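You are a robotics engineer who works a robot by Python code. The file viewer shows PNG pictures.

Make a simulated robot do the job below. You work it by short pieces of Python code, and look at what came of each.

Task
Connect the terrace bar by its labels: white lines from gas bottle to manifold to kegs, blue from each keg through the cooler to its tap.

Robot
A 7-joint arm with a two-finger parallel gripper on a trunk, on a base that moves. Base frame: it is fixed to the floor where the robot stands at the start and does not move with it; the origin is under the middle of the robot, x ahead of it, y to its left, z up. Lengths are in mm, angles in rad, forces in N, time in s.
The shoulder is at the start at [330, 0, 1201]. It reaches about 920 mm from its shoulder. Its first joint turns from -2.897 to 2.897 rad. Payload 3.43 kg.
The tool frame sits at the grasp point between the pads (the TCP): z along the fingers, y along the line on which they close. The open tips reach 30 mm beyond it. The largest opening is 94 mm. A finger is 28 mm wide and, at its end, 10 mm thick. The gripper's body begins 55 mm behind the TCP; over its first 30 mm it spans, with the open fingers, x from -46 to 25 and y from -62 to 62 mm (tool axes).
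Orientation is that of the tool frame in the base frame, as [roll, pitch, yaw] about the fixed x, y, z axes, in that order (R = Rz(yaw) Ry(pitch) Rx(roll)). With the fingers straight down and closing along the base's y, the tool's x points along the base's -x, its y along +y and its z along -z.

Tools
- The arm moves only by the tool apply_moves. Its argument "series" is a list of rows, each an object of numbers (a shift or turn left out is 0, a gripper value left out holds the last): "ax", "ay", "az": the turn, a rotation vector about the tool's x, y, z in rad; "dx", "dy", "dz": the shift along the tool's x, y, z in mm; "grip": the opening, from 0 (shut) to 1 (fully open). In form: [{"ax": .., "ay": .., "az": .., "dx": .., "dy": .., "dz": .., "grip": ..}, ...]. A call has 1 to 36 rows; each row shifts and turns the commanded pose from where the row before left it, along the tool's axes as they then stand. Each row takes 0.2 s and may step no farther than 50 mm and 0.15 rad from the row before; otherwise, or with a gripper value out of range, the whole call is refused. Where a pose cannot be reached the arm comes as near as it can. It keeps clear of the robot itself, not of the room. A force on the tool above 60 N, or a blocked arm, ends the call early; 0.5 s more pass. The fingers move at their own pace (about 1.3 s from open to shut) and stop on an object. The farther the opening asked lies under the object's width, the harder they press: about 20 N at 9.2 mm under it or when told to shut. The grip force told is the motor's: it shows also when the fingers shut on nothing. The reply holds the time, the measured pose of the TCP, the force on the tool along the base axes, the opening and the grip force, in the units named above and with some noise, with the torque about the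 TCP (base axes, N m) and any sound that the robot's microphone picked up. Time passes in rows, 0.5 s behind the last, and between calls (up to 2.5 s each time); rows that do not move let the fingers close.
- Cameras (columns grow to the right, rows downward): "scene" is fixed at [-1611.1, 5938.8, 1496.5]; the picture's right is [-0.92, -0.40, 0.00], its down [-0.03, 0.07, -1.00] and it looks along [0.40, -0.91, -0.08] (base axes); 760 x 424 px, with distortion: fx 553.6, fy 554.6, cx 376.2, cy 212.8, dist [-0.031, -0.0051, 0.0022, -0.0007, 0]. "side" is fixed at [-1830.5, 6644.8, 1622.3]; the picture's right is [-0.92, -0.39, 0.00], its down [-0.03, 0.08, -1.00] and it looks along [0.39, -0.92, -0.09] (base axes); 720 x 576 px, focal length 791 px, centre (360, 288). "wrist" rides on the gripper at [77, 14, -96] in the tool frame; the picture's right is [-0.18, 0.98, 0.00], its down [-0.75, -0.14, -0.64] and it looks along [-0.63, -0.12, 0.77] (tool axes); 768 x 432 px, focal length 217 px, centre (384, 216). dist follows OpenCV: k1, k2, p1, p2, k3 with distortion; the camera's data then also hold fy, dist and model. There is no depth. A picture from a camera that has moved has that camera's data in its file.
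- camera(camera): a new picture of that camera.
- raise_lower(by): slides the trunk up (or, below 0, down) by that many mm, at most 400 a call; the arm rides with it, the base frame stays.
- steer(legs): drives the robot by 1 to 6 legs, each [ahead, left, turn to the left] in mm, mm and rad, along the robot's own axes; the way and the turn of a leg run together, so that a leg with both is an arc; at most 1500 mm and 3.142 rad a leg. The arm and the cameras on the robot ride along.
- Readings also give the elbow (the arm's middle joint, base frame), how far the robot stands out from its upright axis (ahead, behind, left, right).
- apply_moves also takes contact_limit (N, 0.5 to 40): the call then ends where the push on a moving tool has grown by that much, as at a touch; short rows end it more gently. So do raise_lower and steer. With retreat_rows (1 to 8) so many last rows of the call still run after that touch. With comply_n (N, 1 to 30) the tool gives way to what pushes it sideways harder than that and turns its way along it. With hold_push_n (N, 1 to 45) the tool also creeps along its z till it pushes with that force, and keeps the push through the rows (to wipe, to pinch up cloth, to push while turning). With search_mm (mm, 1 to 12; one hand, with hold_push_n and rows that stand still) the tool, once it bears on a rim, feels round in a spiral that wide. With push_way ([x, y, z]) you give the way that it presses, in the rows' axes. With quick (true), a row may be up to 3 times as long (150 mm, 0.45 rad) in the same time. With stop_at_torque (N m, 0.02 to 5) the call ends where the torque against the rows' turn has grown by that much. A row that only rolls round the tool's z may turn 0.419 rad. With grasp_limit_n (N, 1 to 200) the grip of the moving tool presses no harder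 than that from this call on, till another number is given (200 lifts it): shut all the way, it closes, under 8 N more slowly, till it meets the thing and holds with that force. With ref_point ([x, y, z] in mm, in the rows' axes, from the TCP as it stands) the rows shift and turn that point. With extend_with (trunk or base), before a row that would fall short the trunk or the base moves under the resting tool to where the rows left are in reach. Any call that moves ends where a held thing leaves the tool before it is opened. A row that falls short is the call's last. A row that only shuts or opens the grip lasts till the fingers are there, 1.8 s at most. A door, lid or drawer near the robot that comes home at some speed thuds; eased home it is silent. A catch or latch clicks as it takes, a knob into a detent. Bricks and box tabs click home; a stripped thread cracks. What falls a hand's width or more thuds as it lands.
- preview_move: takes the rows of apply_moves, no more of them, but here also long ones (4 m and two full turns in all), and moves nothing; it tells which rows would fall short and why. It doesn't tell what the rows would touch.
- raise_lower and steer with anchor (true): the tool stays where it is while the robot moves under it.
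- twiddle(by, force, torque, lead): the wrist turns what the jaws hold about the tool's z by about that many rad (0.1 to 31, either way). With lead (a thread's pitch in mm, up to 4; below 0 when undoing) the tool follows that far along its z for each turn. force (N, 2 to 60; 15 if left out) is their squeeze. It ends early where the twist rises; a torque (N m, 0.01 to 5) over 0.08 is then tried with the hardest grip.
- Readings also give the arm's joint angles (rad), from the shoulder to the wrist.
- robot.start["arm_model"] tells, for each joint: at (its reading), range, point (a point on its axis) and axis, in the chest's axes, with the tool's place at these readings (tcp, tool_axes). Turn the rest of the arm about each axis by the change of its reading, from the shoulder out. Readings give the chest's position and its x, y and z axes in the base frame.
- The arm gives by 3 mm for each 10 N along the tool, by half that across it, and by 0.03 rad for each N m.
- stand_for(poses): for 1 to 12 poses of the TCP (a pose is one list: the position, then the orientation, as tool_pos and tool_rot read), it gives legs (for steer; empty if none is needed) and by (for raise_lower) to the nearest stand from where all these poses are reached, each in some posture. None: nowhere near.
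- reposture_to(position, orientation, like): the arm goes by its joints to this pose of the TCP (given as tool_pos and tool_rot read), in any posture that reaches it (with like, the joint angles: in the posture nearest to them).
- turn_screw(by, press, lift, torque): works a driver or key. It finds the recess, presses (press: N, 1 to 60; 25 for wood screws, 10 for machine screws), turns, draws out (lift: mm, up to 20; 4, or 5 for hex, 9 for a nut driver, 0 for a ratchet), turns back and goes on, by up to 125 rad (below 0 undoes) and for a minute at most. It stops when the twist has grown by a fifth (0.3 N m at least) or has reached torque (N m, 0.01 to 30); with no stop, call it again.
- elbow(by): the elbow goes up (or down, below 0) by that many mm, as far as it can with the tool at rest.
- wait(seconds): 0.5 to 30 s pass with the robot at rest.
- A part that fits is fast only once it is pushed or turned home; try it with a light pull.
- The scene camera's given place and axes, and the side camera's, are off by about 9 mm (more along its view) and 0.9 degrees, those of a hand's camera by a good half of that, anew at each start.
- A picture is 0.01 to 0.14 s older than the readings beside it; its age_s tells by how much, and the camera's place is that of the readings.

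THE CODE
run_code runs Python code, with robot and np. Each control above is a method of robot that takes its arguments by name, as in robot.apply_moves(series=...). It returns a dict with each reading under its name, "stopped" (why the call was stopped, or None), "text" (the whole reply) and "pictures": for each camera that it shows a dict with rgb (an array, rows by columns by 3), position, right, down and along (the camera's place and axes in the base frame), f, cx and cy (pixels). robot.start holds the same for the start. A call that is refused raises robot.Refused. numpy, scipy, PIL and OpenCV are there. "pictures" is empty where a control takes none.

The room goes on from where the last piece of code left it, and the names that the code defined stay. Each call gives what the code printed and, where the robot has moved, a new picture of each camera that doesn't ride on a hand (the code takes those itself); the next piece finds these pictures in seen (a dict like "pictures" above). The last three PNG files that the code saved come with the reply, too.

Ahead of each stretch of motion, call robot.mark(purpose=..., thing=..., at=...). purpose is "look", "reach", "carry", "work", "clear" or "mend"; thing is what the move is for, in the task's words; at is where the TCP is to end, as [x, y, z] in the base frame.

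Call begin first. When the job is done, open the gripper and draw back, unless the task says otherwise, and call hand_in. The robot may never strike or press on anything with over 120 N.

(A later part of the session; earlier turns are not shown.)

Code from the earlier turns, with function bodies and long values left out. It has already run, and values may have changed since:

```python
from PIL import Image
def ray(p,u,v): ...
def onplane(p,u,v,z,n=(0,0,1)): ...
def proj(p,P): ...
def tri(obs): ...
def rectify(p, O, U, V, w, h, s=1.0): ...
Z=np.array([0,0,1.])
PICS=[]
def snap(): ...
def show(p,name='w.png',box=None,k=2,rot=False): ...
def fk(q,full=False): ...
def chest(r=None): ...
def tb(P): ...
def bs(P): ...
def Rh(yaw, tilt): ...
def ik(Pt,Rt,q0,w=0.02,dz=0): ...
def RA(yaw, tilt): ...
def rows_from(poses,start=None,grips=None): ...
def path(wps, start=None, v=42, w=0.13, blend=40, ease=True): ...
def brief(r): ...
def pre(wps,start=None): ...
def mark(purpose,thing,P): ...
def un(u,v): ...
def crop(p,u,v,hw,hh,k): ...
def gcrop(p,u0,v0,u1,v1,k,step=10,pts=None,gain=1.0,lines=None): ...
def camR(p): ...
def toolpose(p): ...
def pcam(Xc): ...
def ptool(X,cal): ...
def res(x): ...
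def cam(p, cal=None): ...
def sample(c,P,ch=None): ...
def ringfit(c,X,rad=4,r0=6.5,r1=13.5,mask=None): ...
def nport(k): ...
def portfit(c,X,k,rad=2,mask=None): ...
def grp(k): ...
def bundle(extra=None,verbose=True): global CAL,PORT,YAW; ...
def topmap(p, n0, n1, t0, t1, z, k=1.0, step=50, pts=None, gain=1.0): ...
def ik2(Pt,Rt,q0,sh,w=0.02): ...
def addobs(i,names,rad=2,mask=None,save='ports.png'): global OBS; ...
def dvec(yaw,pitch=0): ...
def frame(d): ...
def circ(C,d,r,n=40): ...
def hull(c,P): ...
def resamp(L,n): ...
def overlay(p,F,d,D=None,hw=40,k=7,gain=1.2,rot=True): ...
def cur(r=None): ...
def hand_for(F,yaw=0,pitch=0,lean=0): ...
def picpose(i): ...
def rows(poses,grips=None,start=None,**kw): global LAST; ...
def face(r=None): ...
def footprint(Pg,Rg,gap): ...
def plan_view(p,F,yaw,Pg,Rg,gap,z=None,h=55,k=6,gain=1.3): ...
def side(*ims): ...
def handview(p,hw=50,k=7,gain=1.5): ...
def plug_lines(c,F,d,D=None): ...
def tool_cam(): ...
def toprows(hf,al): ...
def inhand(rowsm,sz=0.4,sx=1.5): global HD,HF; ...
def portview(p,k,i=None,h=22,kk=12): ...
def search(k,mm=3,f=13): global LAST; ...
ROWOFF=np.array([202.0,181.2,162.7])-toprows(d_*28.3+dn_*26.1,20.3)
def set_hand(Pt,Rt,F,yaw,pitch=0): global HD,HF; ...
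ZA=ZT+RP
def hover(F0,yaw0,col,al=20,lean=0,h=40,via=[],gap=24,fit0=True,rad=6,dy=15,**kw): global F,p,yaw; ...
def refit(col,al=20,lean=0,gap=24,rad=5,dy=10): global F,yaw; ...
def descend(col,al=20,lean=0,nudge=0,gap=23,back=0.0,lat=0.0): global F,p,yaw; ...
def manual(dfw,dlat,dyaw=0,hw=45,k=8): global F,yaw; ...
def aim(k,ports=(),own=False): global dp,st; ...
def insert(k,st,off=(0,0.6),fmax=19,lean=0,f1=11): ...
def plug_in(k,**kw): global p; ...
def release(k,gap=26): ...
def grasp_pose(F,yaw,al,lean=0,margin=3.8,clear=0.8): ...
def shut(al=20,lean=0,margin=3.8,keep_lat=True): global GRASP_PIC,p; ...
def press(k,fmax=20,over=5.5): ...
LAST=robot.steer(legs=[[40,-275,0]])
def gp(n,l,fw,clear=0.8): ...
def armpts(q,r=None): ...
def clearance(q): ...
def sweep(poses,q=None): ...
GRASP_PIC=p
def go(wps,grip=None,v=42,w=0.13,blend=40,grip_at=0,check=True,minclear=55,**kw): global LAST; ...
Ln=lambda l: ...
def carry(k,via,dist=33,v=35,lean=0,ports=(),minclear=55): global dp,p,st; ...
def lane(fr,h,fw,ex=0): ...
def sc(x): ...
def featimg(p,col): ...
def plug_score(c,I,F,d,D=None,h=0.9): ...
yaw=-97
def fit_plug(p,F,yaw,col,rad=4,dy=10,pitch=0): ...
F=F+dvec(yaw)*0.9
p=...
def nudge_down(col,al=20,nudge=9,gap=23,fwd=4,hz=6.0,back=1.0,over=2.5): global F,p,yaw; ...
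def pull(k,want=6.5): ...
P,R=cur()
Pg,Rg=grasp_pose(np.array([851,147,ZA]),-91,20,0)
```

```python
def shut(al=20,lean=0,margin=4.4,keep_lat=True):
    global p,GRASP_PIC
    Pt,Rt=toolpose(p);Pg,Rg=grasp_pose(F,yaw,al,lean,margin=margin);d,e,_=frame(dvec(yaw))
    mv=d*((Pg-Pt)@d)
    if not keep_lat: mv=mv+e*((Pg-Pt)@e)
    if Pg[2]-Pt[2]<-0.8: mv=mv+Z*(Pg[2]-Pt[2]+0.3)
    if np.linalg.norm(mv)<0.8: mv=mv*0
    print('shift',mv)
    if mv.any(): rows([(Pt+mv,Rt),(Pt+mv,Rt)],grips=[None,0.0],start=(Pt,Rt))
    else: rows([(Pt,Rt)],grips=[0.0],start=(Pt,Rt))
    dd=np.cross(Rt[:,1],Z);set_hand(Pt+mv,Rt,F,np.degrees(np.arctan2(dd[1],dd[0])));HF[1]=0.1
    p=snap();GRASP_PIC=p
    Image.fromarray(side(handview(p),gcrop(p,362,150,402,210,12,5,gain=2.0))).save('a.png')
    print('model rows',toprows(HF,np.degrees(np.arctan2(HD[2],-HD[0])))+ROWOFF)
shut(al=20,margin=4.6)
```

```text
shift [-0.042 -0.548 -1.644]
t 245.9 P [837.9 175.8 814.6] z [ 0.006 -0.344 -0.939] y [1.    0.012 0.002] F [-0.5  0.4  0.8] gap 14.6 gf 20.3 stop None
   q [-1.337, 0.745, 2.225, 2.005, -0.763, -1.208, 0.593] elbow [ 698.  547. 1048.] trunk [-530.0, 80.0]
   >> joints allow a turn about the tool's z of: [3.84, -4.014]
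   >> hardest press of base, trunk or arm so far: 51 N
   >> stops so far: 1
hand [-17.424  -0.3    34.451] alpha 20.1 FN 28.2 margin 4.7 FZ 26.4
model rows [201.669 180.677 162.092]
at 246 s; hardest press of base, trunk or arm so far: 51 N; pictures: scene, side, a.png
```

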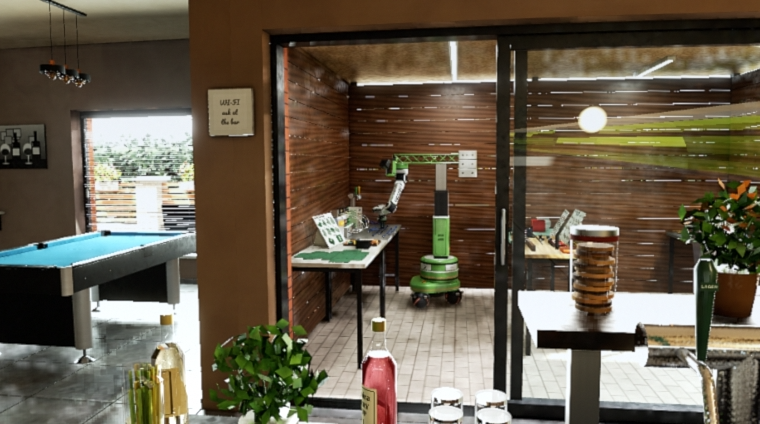

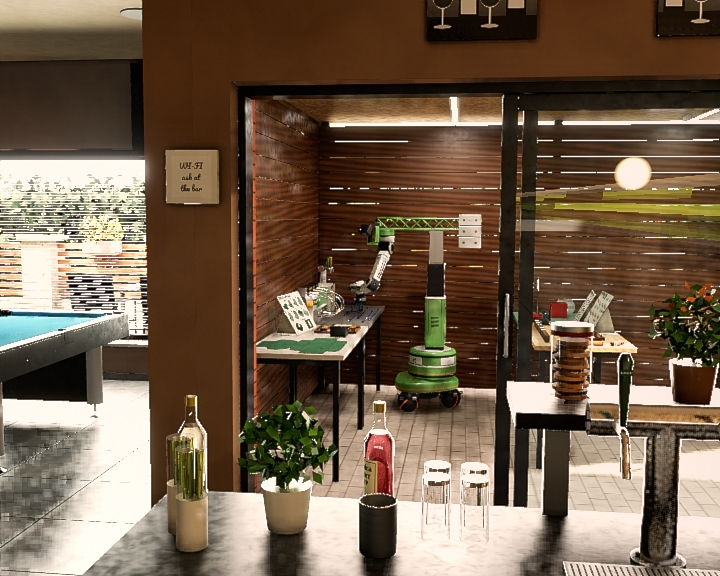

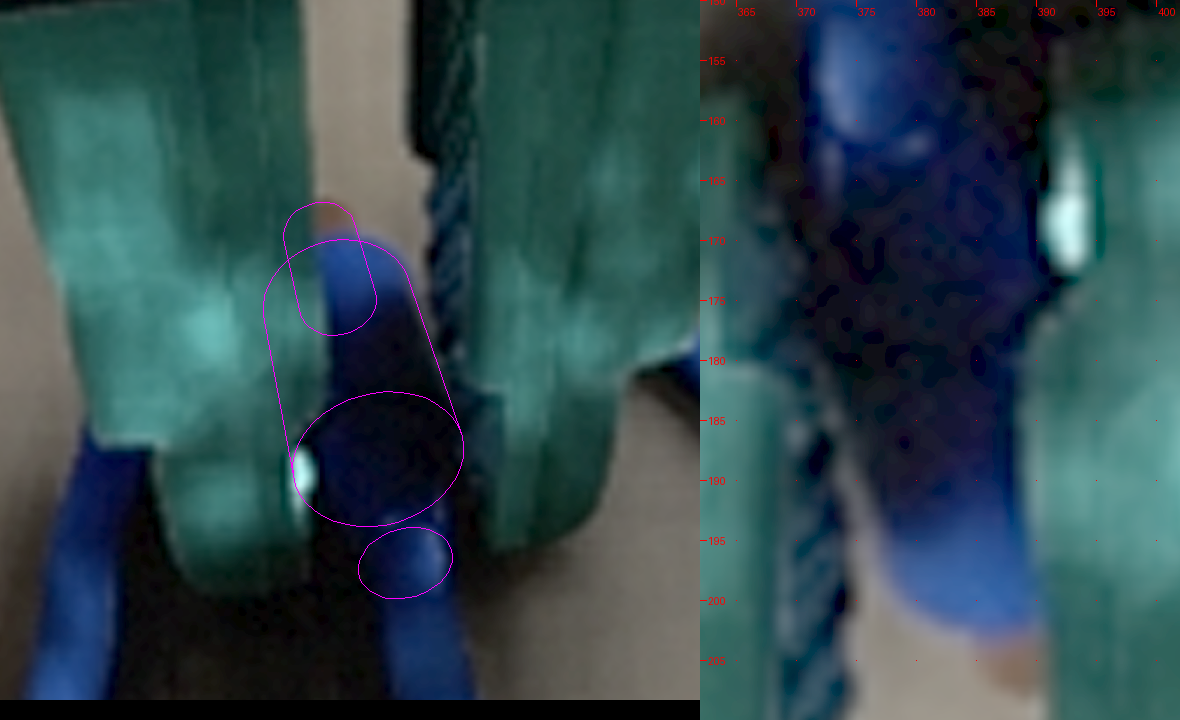

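```python
inhand([202.7,np.nan,162.2],sz=0.7);HF[1]=0.1
via=[hand_for([848,125,832],yaw=-85),hand_for([915,35,842],yaw=-40),hand_for([995,2,835],yaw=-5)]
carry('t_C',via,ports=['cout_C'],minclear=50)
```

```text
fwd,up,nose down [ 0.92   0.345 -1.591] res [-0.086  0.     0.012]
alpha 18.5 FN 28.4 margin 5.6
home clearance (np.float64(94.2), 'f1-fe', 'cooler')
clearance (np.float64(126.0), 'fe-wc', 'cooler')
t 249.5 P [1011.3   -2.5  856.3] z [ 0.309  0.001 -0.951] y [0.002 1.    0.002] F [ 1.  -0.3  0.6] gap 14.0 gf 20.4 stop None
   q [-1.562, -0.466, 1.859, 1.703, 0.529, -1.51, -0.209] elbow [ 644.  148. 1008.] trunk [-530.0, 80.0]
   >> joints allow a turn about the tool's z of: [3.316, -3.316]
   >> hardest press of base, trunk or arm so far: 51 N
   >> stops so far: 1
   clear now (np.float64(126.8), 'f1-fe', 'cooler')
cout_C [0.84 1.34] 3870 
t_C [1073.793   -1.132  830.151] face-port [-32.785  -0.646  -0.679] dir [ 1.    -0.001 -0.009] dp [-0.049 -0.33  -1.021  0.     0.    -0.   ]
model rows [202.615 180.97  162.199]
at 250 s; hardest press of base, trunk or arm so far: 51 N; pictures: scene, side, w.png, a.png
```

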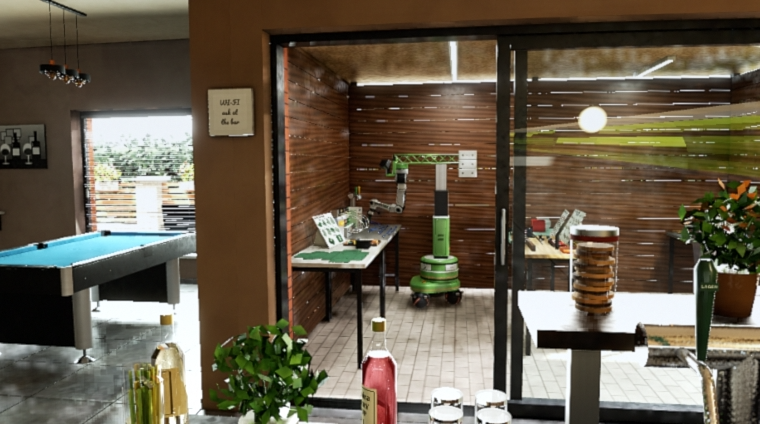

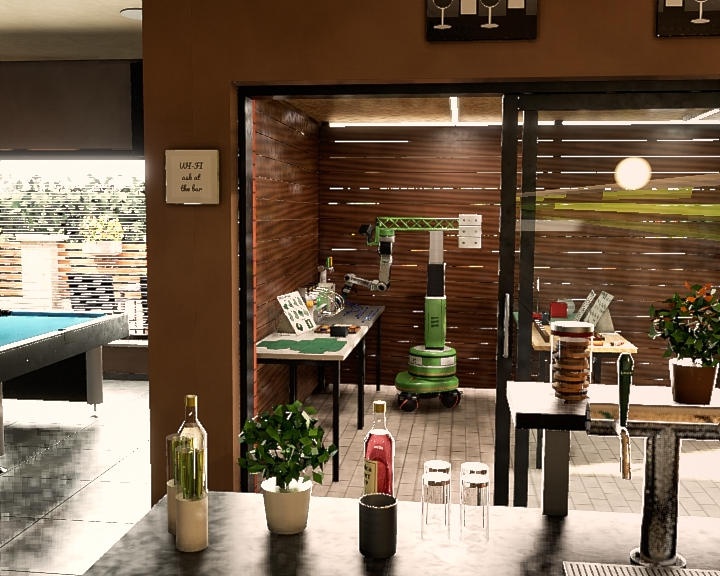

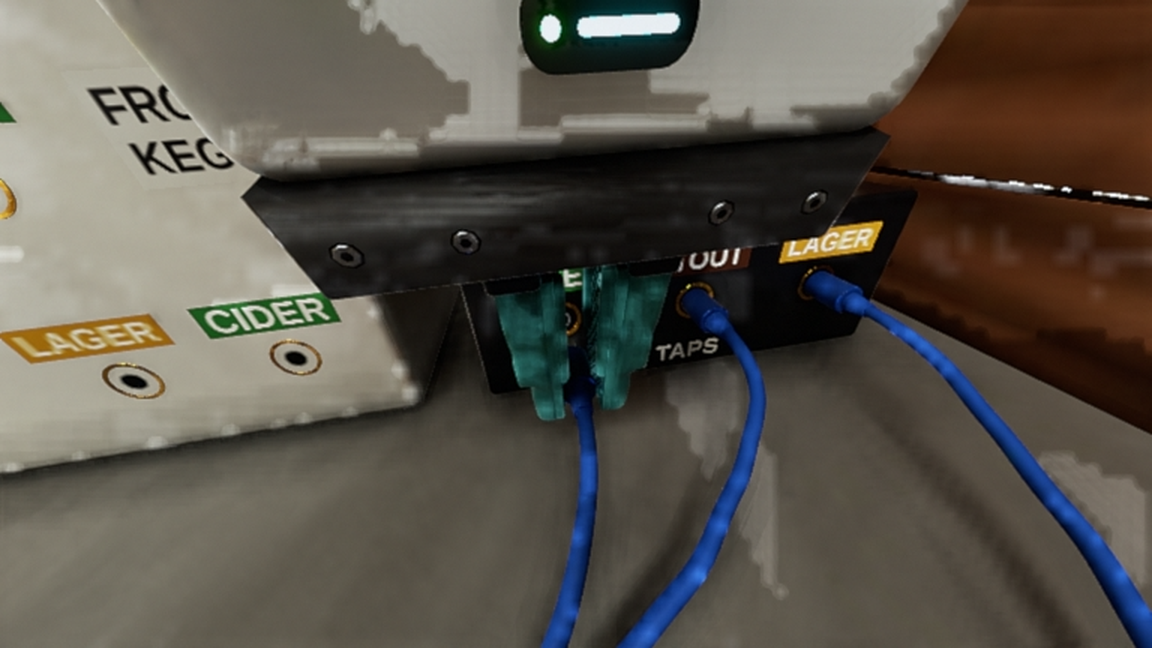

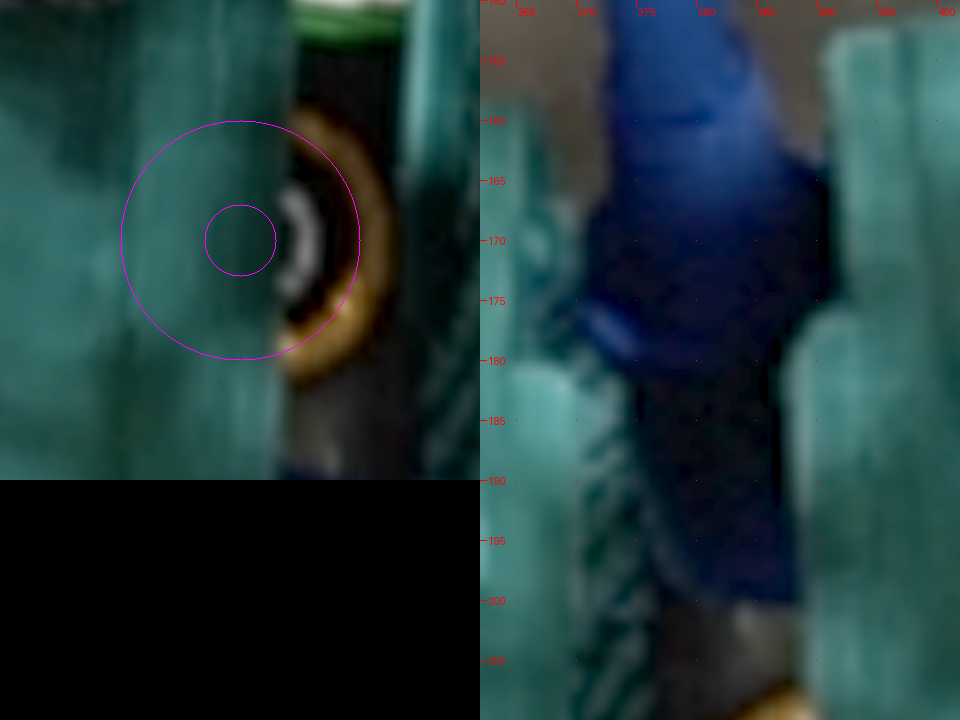

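```python
pa=PICS[-1];pb=GRASP_PIC
prev=[q for q in PICS if abs(toolpose(q)[0][0]-1014)<4 and abs(toolpose(q)[0][1]+83)<4][-1]
Image.fromarray(side(side(gcrop(pb,355,145,408,215,9,5,gain=2.2),gcrop(pa,355,145,408,215,9,5,gain=2.2)),gcrop(prev,355,145,408,215,9,5,gain=2.2))).save('a.png')
```

```text
at 250 s; hardest press of base, trunk or arm so far: 51 N; pictures: a.png
```

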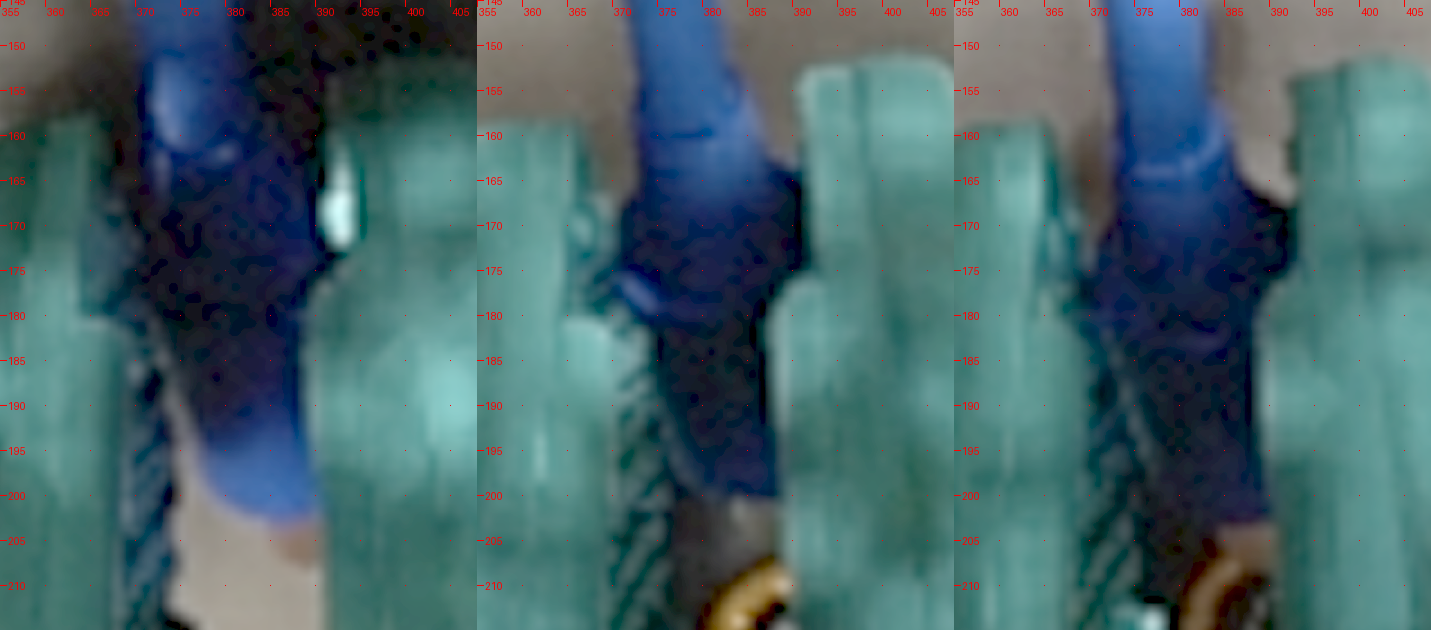

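```python
inhand([200.3,179.7,160.0],sz=1.5,sx=0.9);HF[1]=0.1
plug_in('t_C',off=(-1.2,0.4))
```

```text
fwd,up,nose down [-0.658 -1.402  0.893] res [ 0.257 -0.583  0.404]
alpha 19.4 FN 28.2 margin 5.0
t 252.6 P [1039.8   -1.1  858. ] z [ 0.328  0.003 -0.945] y [-0.006  1.     0.002] F [-7.4  3.  -0.6] gap 14.0 gf 19.8 stop None
   q [-1.649, -0.525, 1.874, 1.639, 0.567, -1.452, -0.162] elbow [ 660.  133. 1016.] trunk [-530.0, 80.0]
   >> joints allow a turn about the tool's z of: [3.316, -3.316]
   >> hardest press of base, trunk or arm so far: 51 N
   >> stops so far: 1
stage 1: face [-6.   0.3 -0.1]
t 254.3 P [1045.6   -2.2  858.3] z [ 0.32   0.004 -0.947] y [-0.     1.     0.004] F [-20.    4.3  -0.9] gap 14.0 gf 20.5 stop None
   q [-1.674, -0.543, 1.878, 1.618, 0.578, -1.447, -0.143] elbow [ 666.  128. 1022.] trunk [-530.0, 80.0]
   >> joints allow a turn about the tool's z of: [3.316, -3.316]
   >> heard: snap
   >> hardest press of base, trunk or arm so far: 51 N
   >> stops so far: 1
stage 2: face [-0.4 -0.9  0. ]
t 255.2 P [1044.4   -2.2  857.1] z [ 0.349 -0.004 -0.937] y [-0.001  1.    -0.004] F [10.3 -1.1 -1.3] gap 14.0 gf 19.9 stop None
   q [-1.641, -0.52, 1.864, 1.641, 0.56, -1.424, -0.161] elbow [ 661.  135. 1018.] trunk [-530.0, 80.0]
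   >> mean force: [10.39, 1.19, -2.13]
   >> joints allow a turn about the tool's z of: [3.316, -3.316]
   >> hardest press of base, trunk or arm so far: 51 N
   >> stops so far: 1
pull 10.3 face [-0.8 -1.1 -0.3]
OK [-0.511 -0.451 -0.646]
at 255 s; hardest press of base, trunk or arm so far: 51 N; pictures: scene, side, b.png
```

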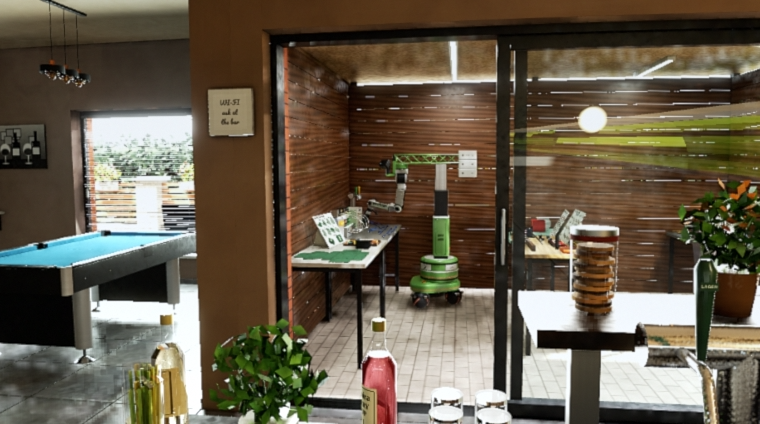

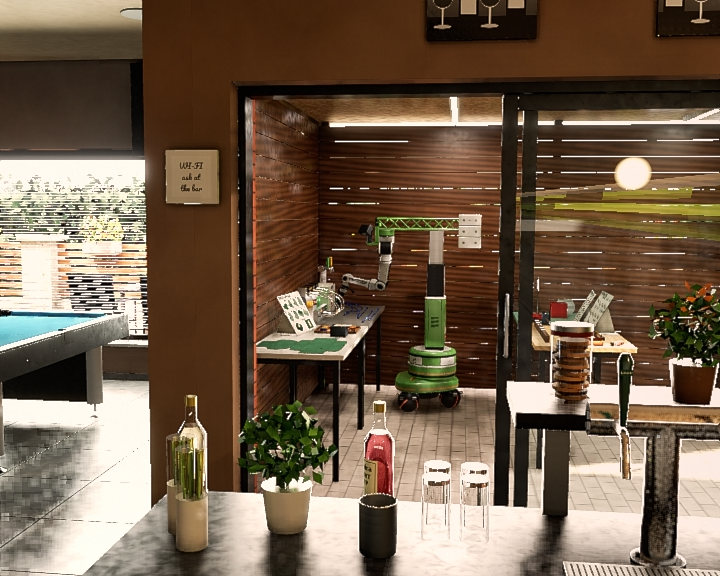

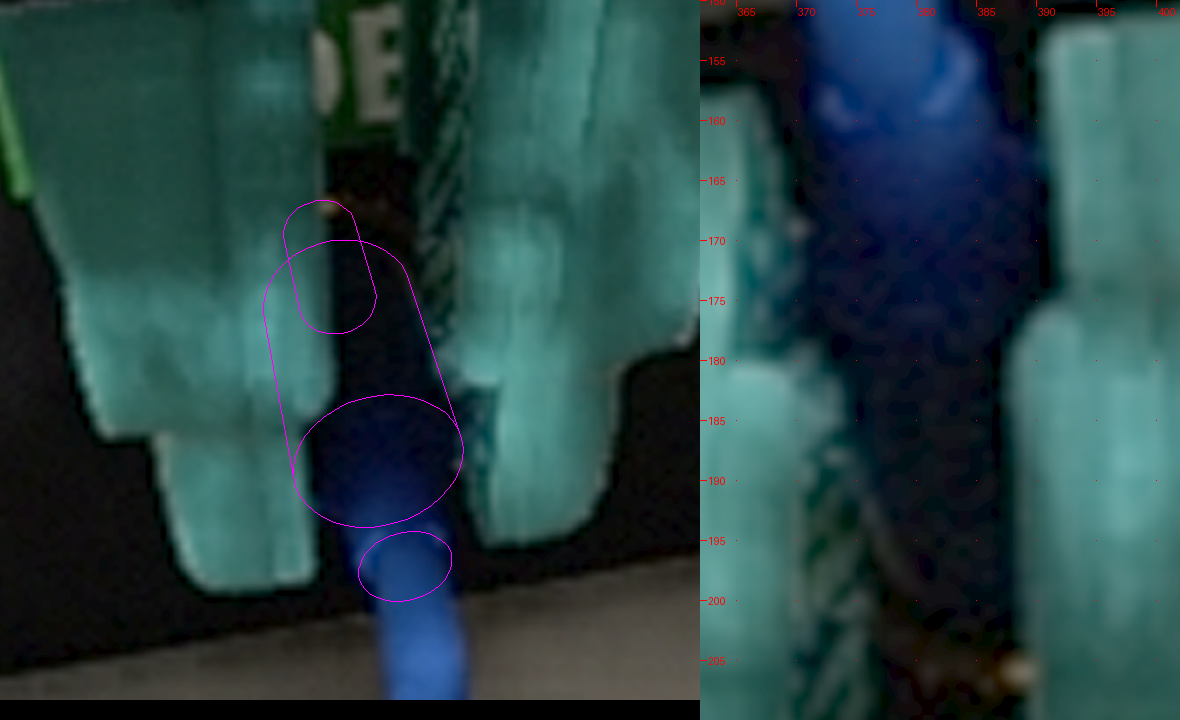

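```python
def pull(k,want=5.5):
    P,R=cur();f=tb(LAST['ft_force'])[0];s=(want-f)/2.5
    r=rows([(P-[s*.6,0,0],R)]+[(P-[s,0,0],R)]*3)
    f=tb(r['mean force'])[0] if 'mean force' in r else tb(r['ft_force'])[0];print('pull',round(f,1),'face',np.round(face()-PORT[k],1));return f
release('t_C');P,R=cur()
mark('reach','free end of the CIDER tap line',[850,510,815])
go([(P+[-20,0,55],R),(np.array([930,110,950]),RA(30,22)),(np.array([865,290,950]),RA(75,24))],grip=23/94,minclear=55)
p=snap();show(p,rot=True,k=1.5)
Image.fromarray(topmap(p,680,1100,180,820,ZA,k=1.8,gain=1.3)).save('a.png')
```

```text
t 256.1 P [1043.5   -3.   856.2] z [ 0.338 -0.005 -0.941] y [-0.001  1.    -0.005] F [-0.4  0.  -0.9] gap 25.7 gf 0.0 stop None
   q [-1.646, -0.525, 1.864, 1.637, 0.56, -1.431, -0.155] elbow [ 657.  134. 1020.] trunk [-530.0, 80.0]
   >> joints allow a turn about the tool's z of: [3.316, -3.316]
   >> hardest press of base, trunk or arm so far: 51 N
   >> stops so far: 1
clearance (np.float64(111.9), 'f1-fe', 'cooler')
t 259.7 P [864.9 290.3 953.2] z [ 0.108  0.39  -0.914] y [-0.966  0.259 -0.003] F [-0.6  0.1  0.2] gap 22.6 gf 0.2 stop None
   q [-0.735, -0.403, 0.808, 2.562, 0.784, -2.009, -0.892] elbow [538. 225. 983.] trunk [-530.0, 80.0]
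   >> joints allow a turn about the tool's z of: [3.84, 0.0]
   >> hardest press of base, trunk or arm so far: 51 N
   >> stops so far: 1
   clear now (np.float64(228.6), 'el-f1', 'table')
at 260 s; hardest press of base, trunk or arm so far: 51 N; pictures: scene, side, w.png, a.png
```

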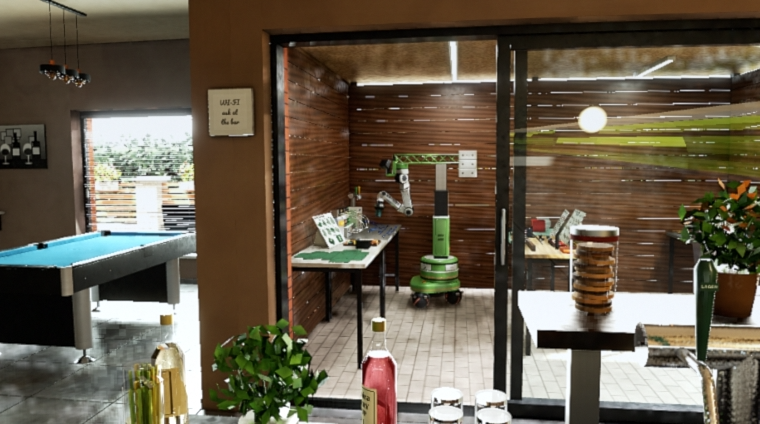

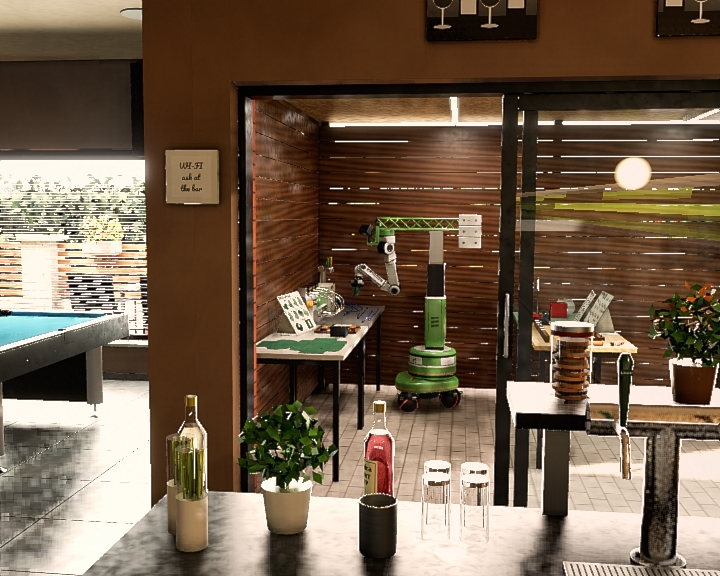

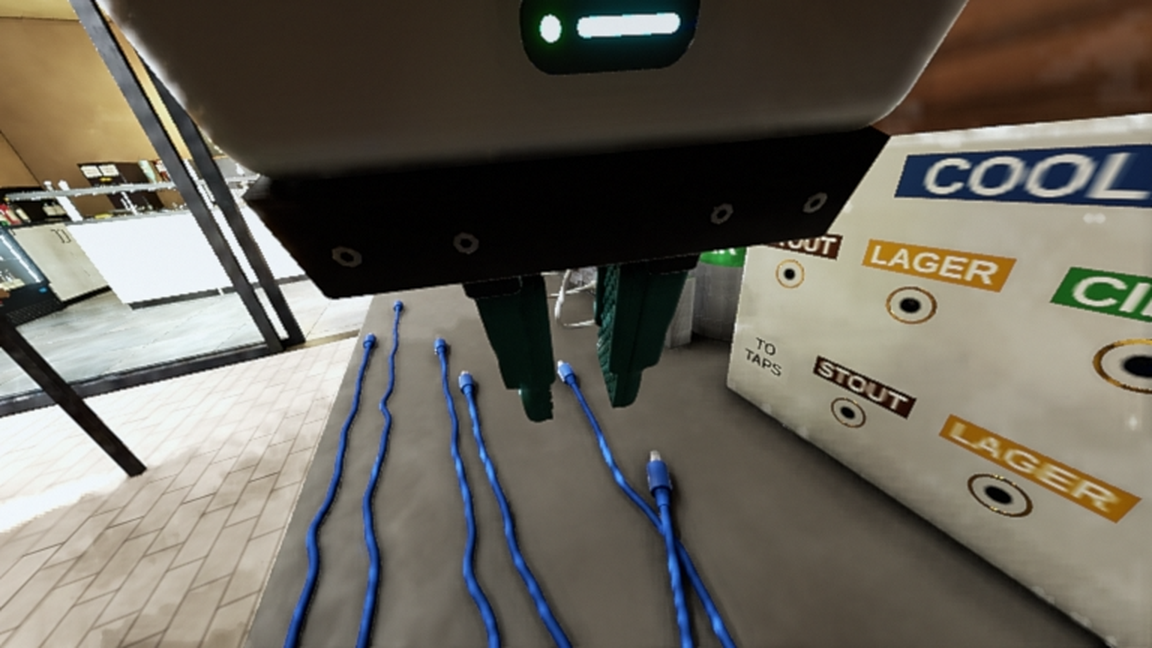

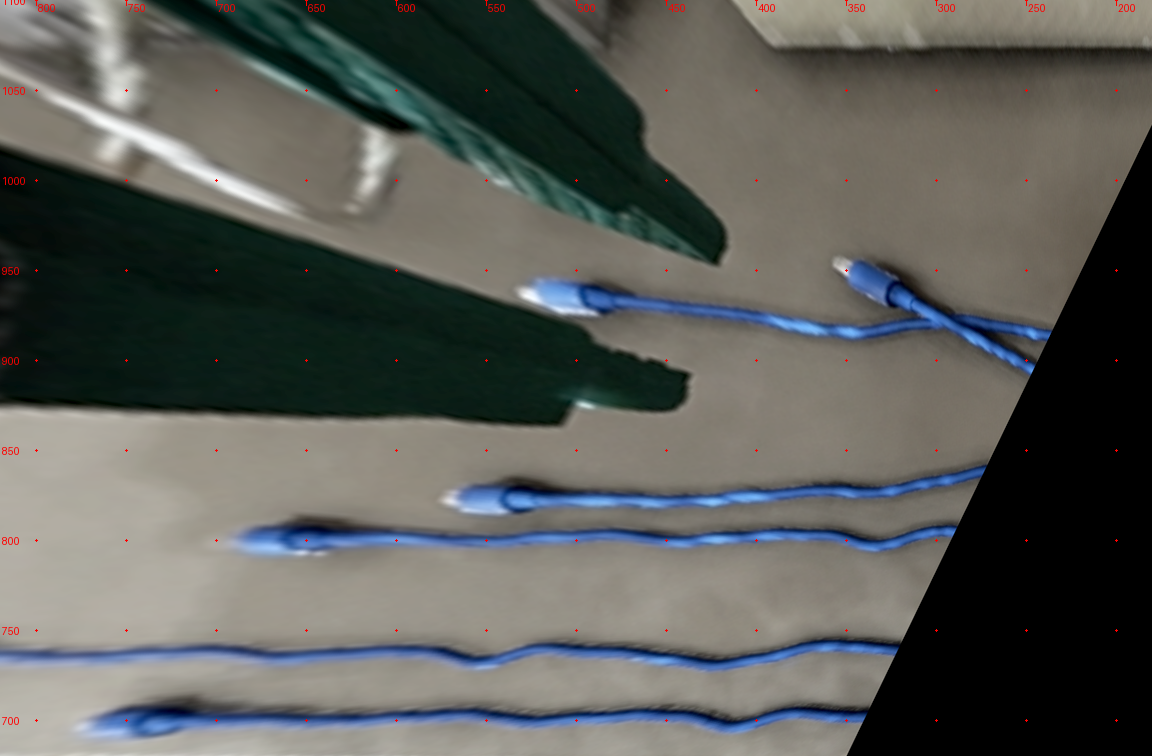

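```python
PIC_TAILS=p
hover((823,558),88,'b',al=24,gap=22,h=45,fit0=True,minclear=55)
```

```text
far fit [823.859 554.008 788.1  ] 87.0 0.59
clearance (np.float64(199.7), 'f1-fe', 'table')
Traceback (most recent call last):
  File "code106", line 2, in <module>
    hover((823,558),88,'b',al=24,gap=22,h=45,fit0=True,minclear=55)
    ~~~~~^^^^^^^^^^^^^^^^^^^^^^^^^^^^^^^^^^^^^^^^^^^^^^^^^^^^^^^^^^
  File "code39", line 15, in hover
    go(via+[(Pg+[0,0,h],Rg)],grip=gap/94,**kw)
    ~~^^^^^^^^^^^^^^^^^^^^^^^^^^^^^^^^^^^^^^^^
  File "code75", line 14, in go
    if 'every row is in reach' not in t: raise RuntimeError(t)
                                         ^^^^^^^^^^^^^^^^^^^^^
RuntimeError: would fall short: row 1 (row 1: joint 4, 6 at its end (1 is at the shoulder); short by 10.0 mm and 0.0 rad; another posture of the arm reaches the last pose; with extend_with the robot looks for a place from which the rows are in reach)
at 260 s; hardest press of base, trunk or arm so far: 51 N; pictures: scene, side
```

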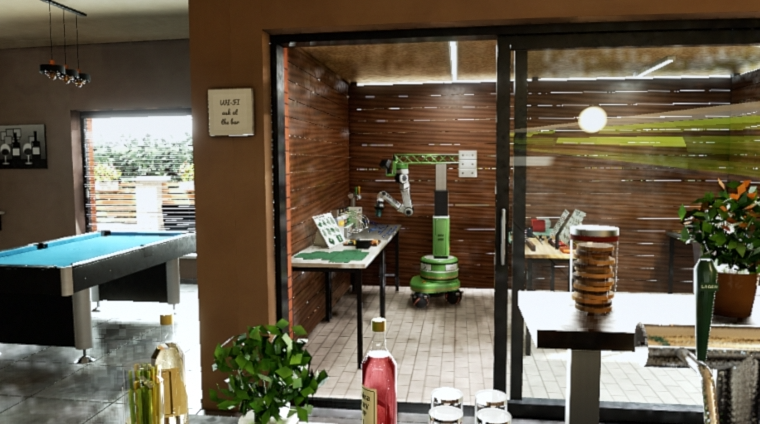

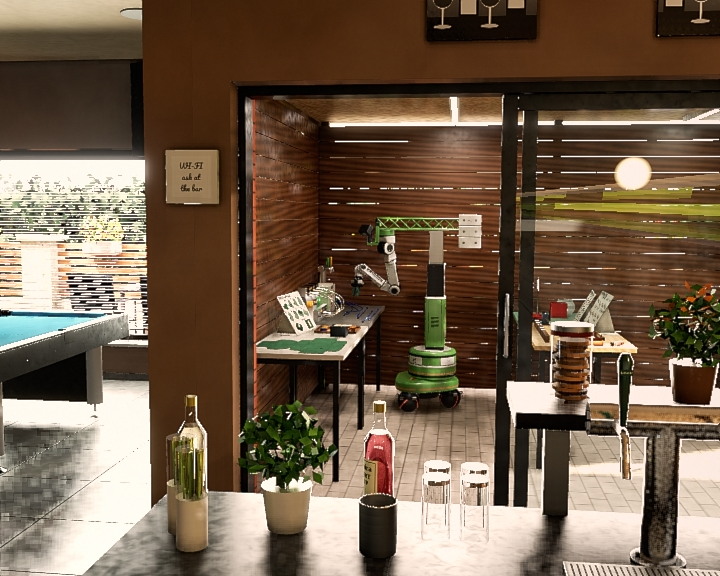

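```python
print([ (j['range']) for j in robot.start['arm_model']['joints']] if 'joints' in robot.start['arm_model'] else robot.start['arm_model'])
P,R=cur();Pg,Rg=grasp_pose(F,yaw,24,0)
def prev(wps,v=42):
    ps=path(wps,v=v);return sweep(ps)[0],robot.preview_move(series=rows_from(ps)[:36])['text']
for via in [[(P+[0,10,-45],R)],[(P+[5,60,-60],R)],[(P+[5,100,-70],RA(75,22))]]:
    print(prev(via+[(Pg+[0,0,45],Rg),(Pg,Rg)]))
```

```text
{'at': [-2.54993, 1.56696, 1.45997, 1.91567, -1.60483, -1.67639, 0.63163], 'range': [[-2.86234, 2.86234], [-1.15192, 2.16421], [-2.56563, 2.56563], [0.03491, 2.56563], [-2.86234, 2.86234], [-2.00713, 2.00713], [-3.00197, 3.00197]], 'point': [[0.0, -0.2, 100.2], [0.0, -0.2, 0.2], [-92.4, 61.9, -0.2], [-287.2, 237.7, 3.0], [-225.0, 329.8, 15.4], [-7.4, 409.2, 38.9], [-7.4, 409.2, -31.1]], 'axis': [[0.0, 0.0001, -1.0], [0.5578, 0.83, 0.0001], [-0.83, 0.5578, -0.0037], [0.0648, 0.0898, -0.9939], [0.802, 0.5879, 0.1054], [0.5912, -0.8065, 0.0], [0.0, 0.0, -1.0]], 'slides': [False, False, False, False, False, False, False], 'tcp': [-7.4, 409.2, -166.1], 'tool_axes': [[-1.0, -0.001, 0.0], [-0.001, 1.0, 0.0], [0.0, 0.0, -1.0]]}
((np.float64(156.6), 'wc-j7', 'table'), 'every row is in reach')
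((np.float64(156.6), 'wc-j7', 'table'), 'every row is in reach')
((np.float64(156.6), 'wc-j7', 'table'), 'every row is in reach')
at 260 s; hardest press of base, trunk or arm so far: 51 N; pictures: scene, side
```

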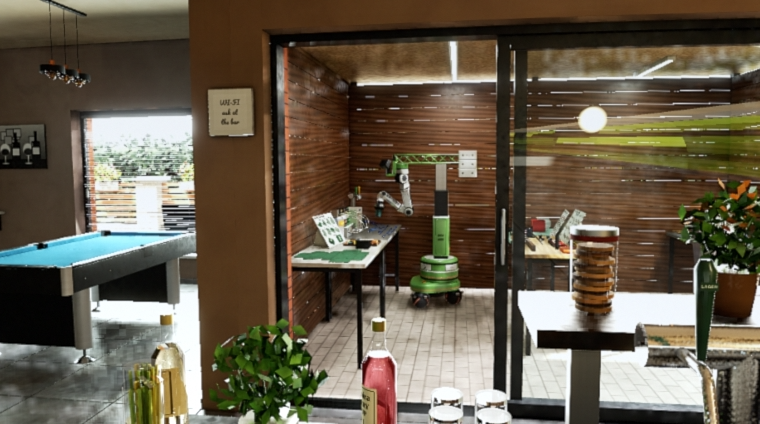

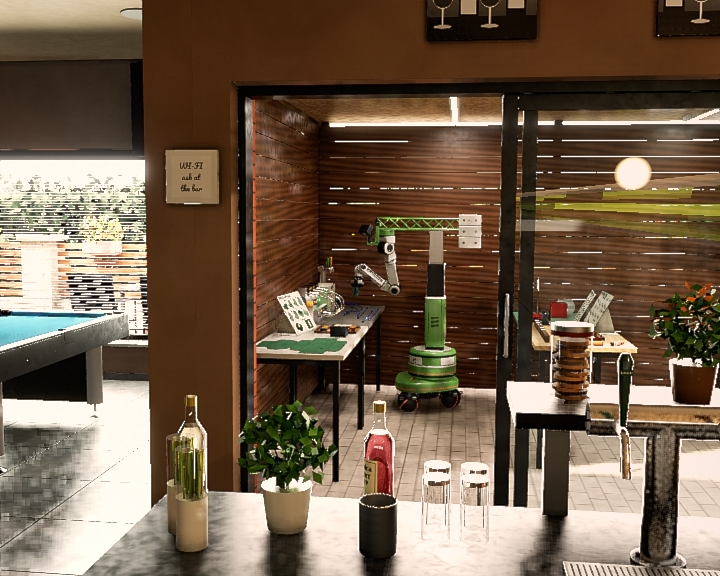

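```python
hover(F[:2],yaw,'b',al=24,gap=22,h=45,fit0=False,minclear=55,via=[(P+[0,100,-68],RA(77,23))])
```

```text
clearance (np.float64(199.7), 'f1-fe', 'table')
t 261.8 P [821.4 526.  862. ] z [ 0.016  0.41  -0.912] y [-0.999  0.054  0.006] F [ 0.6 -0.2 -0.5] gap 22.6 gf 0.1 stop None
   q [-1.059, -0.396, 0.19, 2.334, 0.323, -1.593, -0.565] elbow [564. 225. 980.] trunk [-530.0, 80.0]
   >> joints allow a turn about the tool's z of: [5.236, -3.491]
   >> hardest press of base, trunk or arm so far: 51 N
   >> stops so far: 1
   clear now (np.float64(201.4), 'el-f1', 'table')
fit [822.141 554.225 788.1  ] 88.6 0.51
at 262 s; hardest press of base, trunk or arm so far: 51 N; pictures: scene, side, w.png, a.png
```

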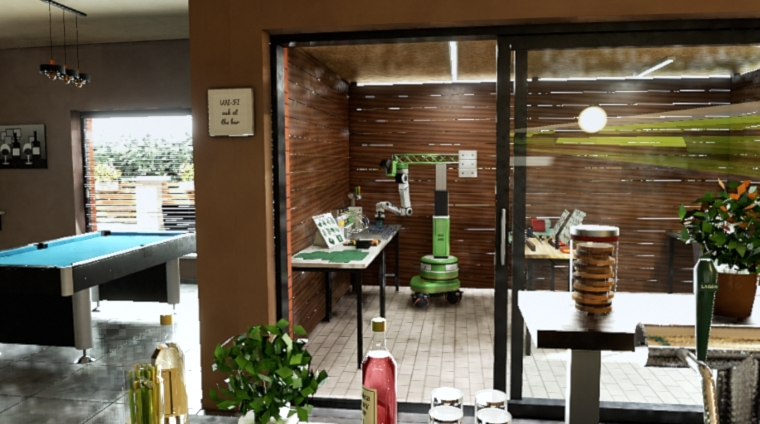

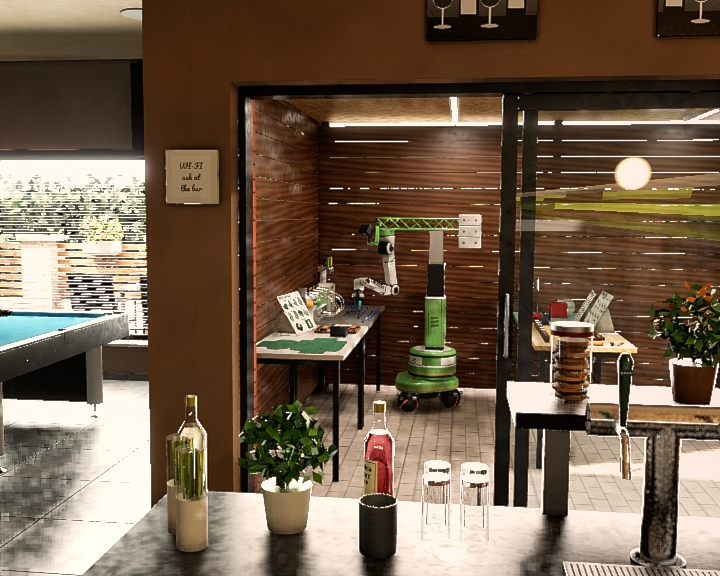

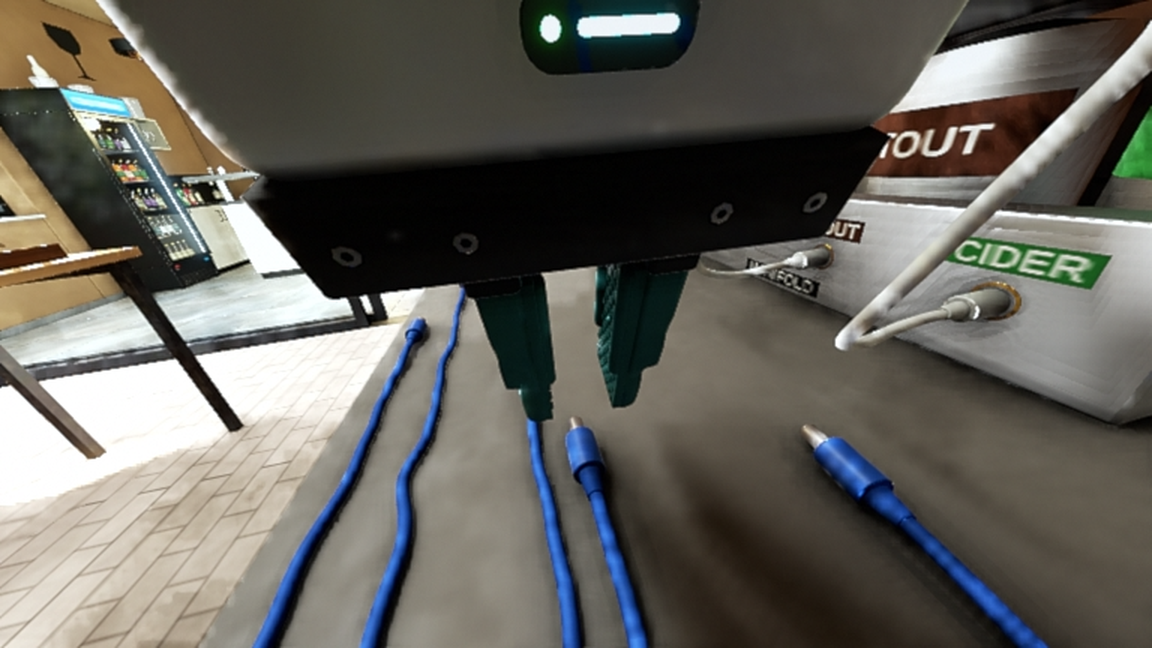

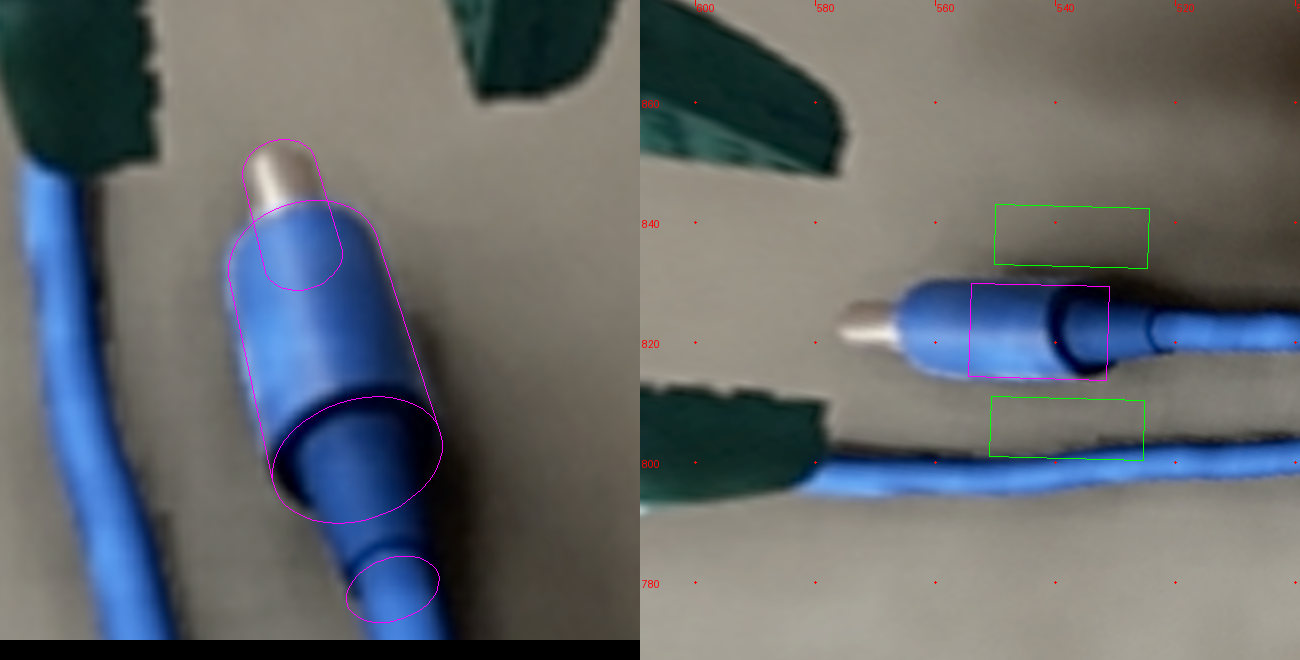

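```python
grasp_pose.__defaults__=(0,4.3,0.5)
descend('b',al=23,gap=22,lat=-2.4)
if not LAST['stopped']: shut(al=23,margin=4.5)
```

```text
t 264.5 P [823. 525. 817.] z [ 0.012  0.392 -0.92 ] y [-1.     0.024 -0.002] F [0.1 0.4 2.2] gap 22.7 gf 0.0 stop stopped in row 6: the force on the tool changed by as much as was asked; the commanded pose now lies on the row's line, as far along as the tool got
   q [-1.059, -0.398, 0.185, 2.206, 0.314, -1.489, -0.632] elbow [565. 222. 978.] trunk [-530.0, 80.0]
   >> joints allow a turn about the tool's z of: [4.014, -3.665]
   >> hardest press of base, trunk or arm so far: 51 N
   >> stops so far: 1
   >> stopped in row 6: the force on the tool changed by as much as was asked; the commanded pose now lies on the row's line, as far along as the tool got
fit [821.05  550.945 788.1  ] 88.7 0.26 moved [-3.3  1. ] FN 26.4 FZ 28.9 lat 2.7
at 264 s; hardest press of base, trunk or arm so far: 51 N; pictures: scene, side, b.png
```

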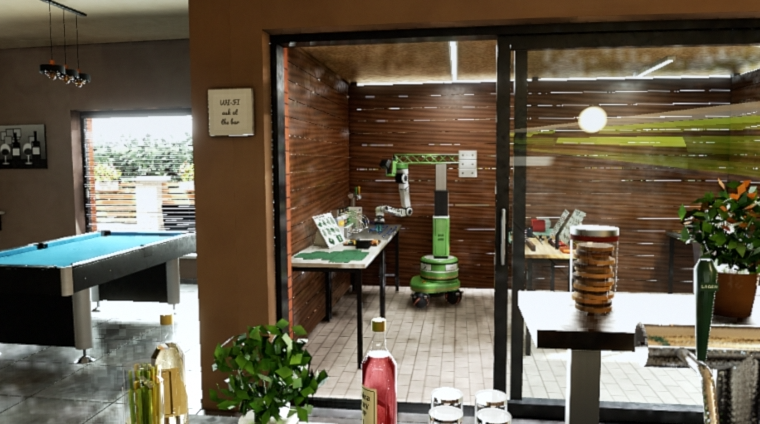

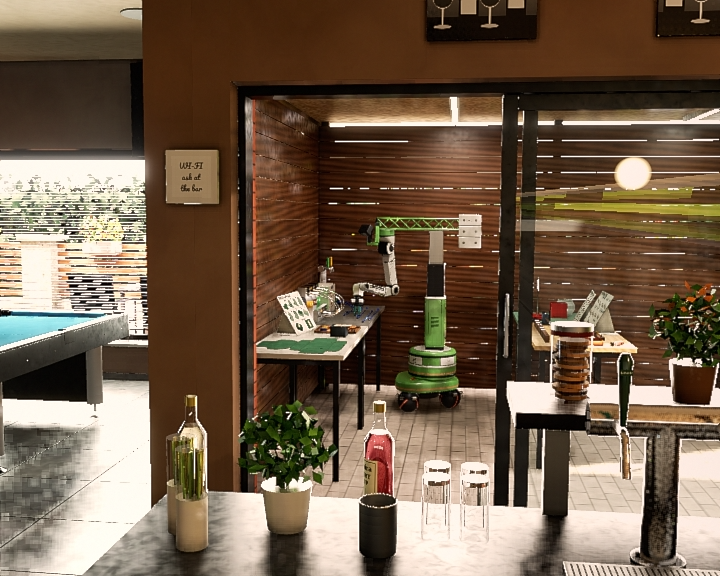

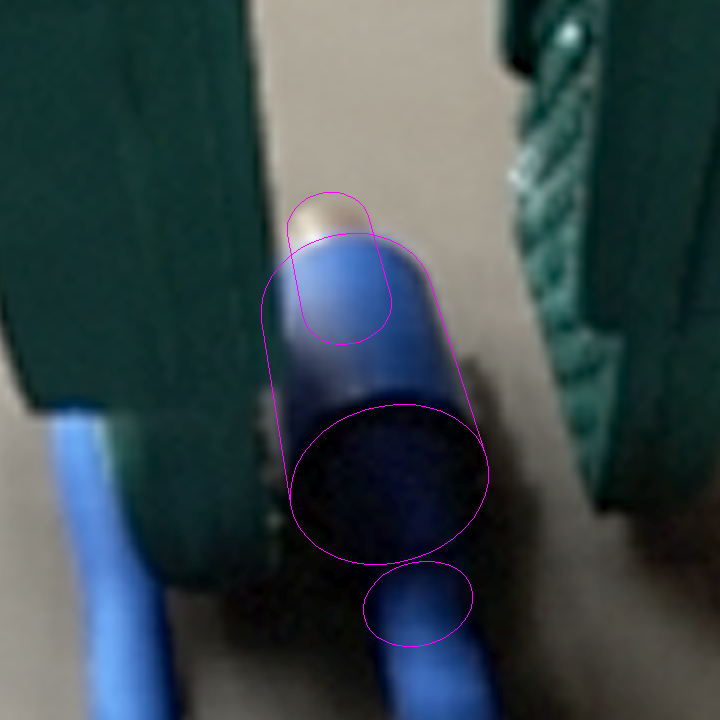

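```python
Pt,Rt=toolpose(p);d,e,_=frame(dvec(yaw))
Pg,Rg=grasp_pose(F,yaw,23);dz=Pt[2]-Pg[2]
rows([(Pt-e*2+Z*0.6,Rt),(Pt-e*4+Z*0.3-d*0.5,Rt),(Pt-e*4.5-Z*dz*.5-d*1,Rt),(Pt-e*4.5-Z*dz-d*1,Rt)],start=(Pt,Rt),contact_limit=5)
p=snap();F,yaw,q_=fit_plug(p,F-e*3.5+d*1.5,yaw,'b',rad=4,dy=10)
Pt,Rt=toolpose(p);print('fit',F,round(yaw,1),round(q_,2),'FN',round((F-Pt)@d,1),'FZ',round(Pt[2]-F[2],1),'lat',round((F-Pt)@e,1))
Image.fromarray(overlay(p,F,dvec(yaw),None,45,8,1.6)).save('b.png')
```

```text
t 265.6 P [828.6 523.7 813.6] z [ 0.014  0.392 -0.92 ] y [-1.     0.025 -0.004] F [-0.   0.7 -0.2] gap 22.6 gf 0.2 stop None
   q [-1.058, -0.391, 0.194, 2.19, 0.319, -1.482, -0.644] elbow [563. 227. 979.] trunk [-530.0, 80.0]
   >> joints allow a turn about the tool's z of: [4.014, -3.665]
   >> hardest press of base, trunk or arm so far: 51 N
   >> stops so far: 1
fit [824.642 552.808 788.1  ] 86.4 0.25 FN 27.6 FZ 25.7 lat 2.7
at 266 s; hardest press of base, trunk or arm so far: 51 N; pictures: scene, side, b.png
```

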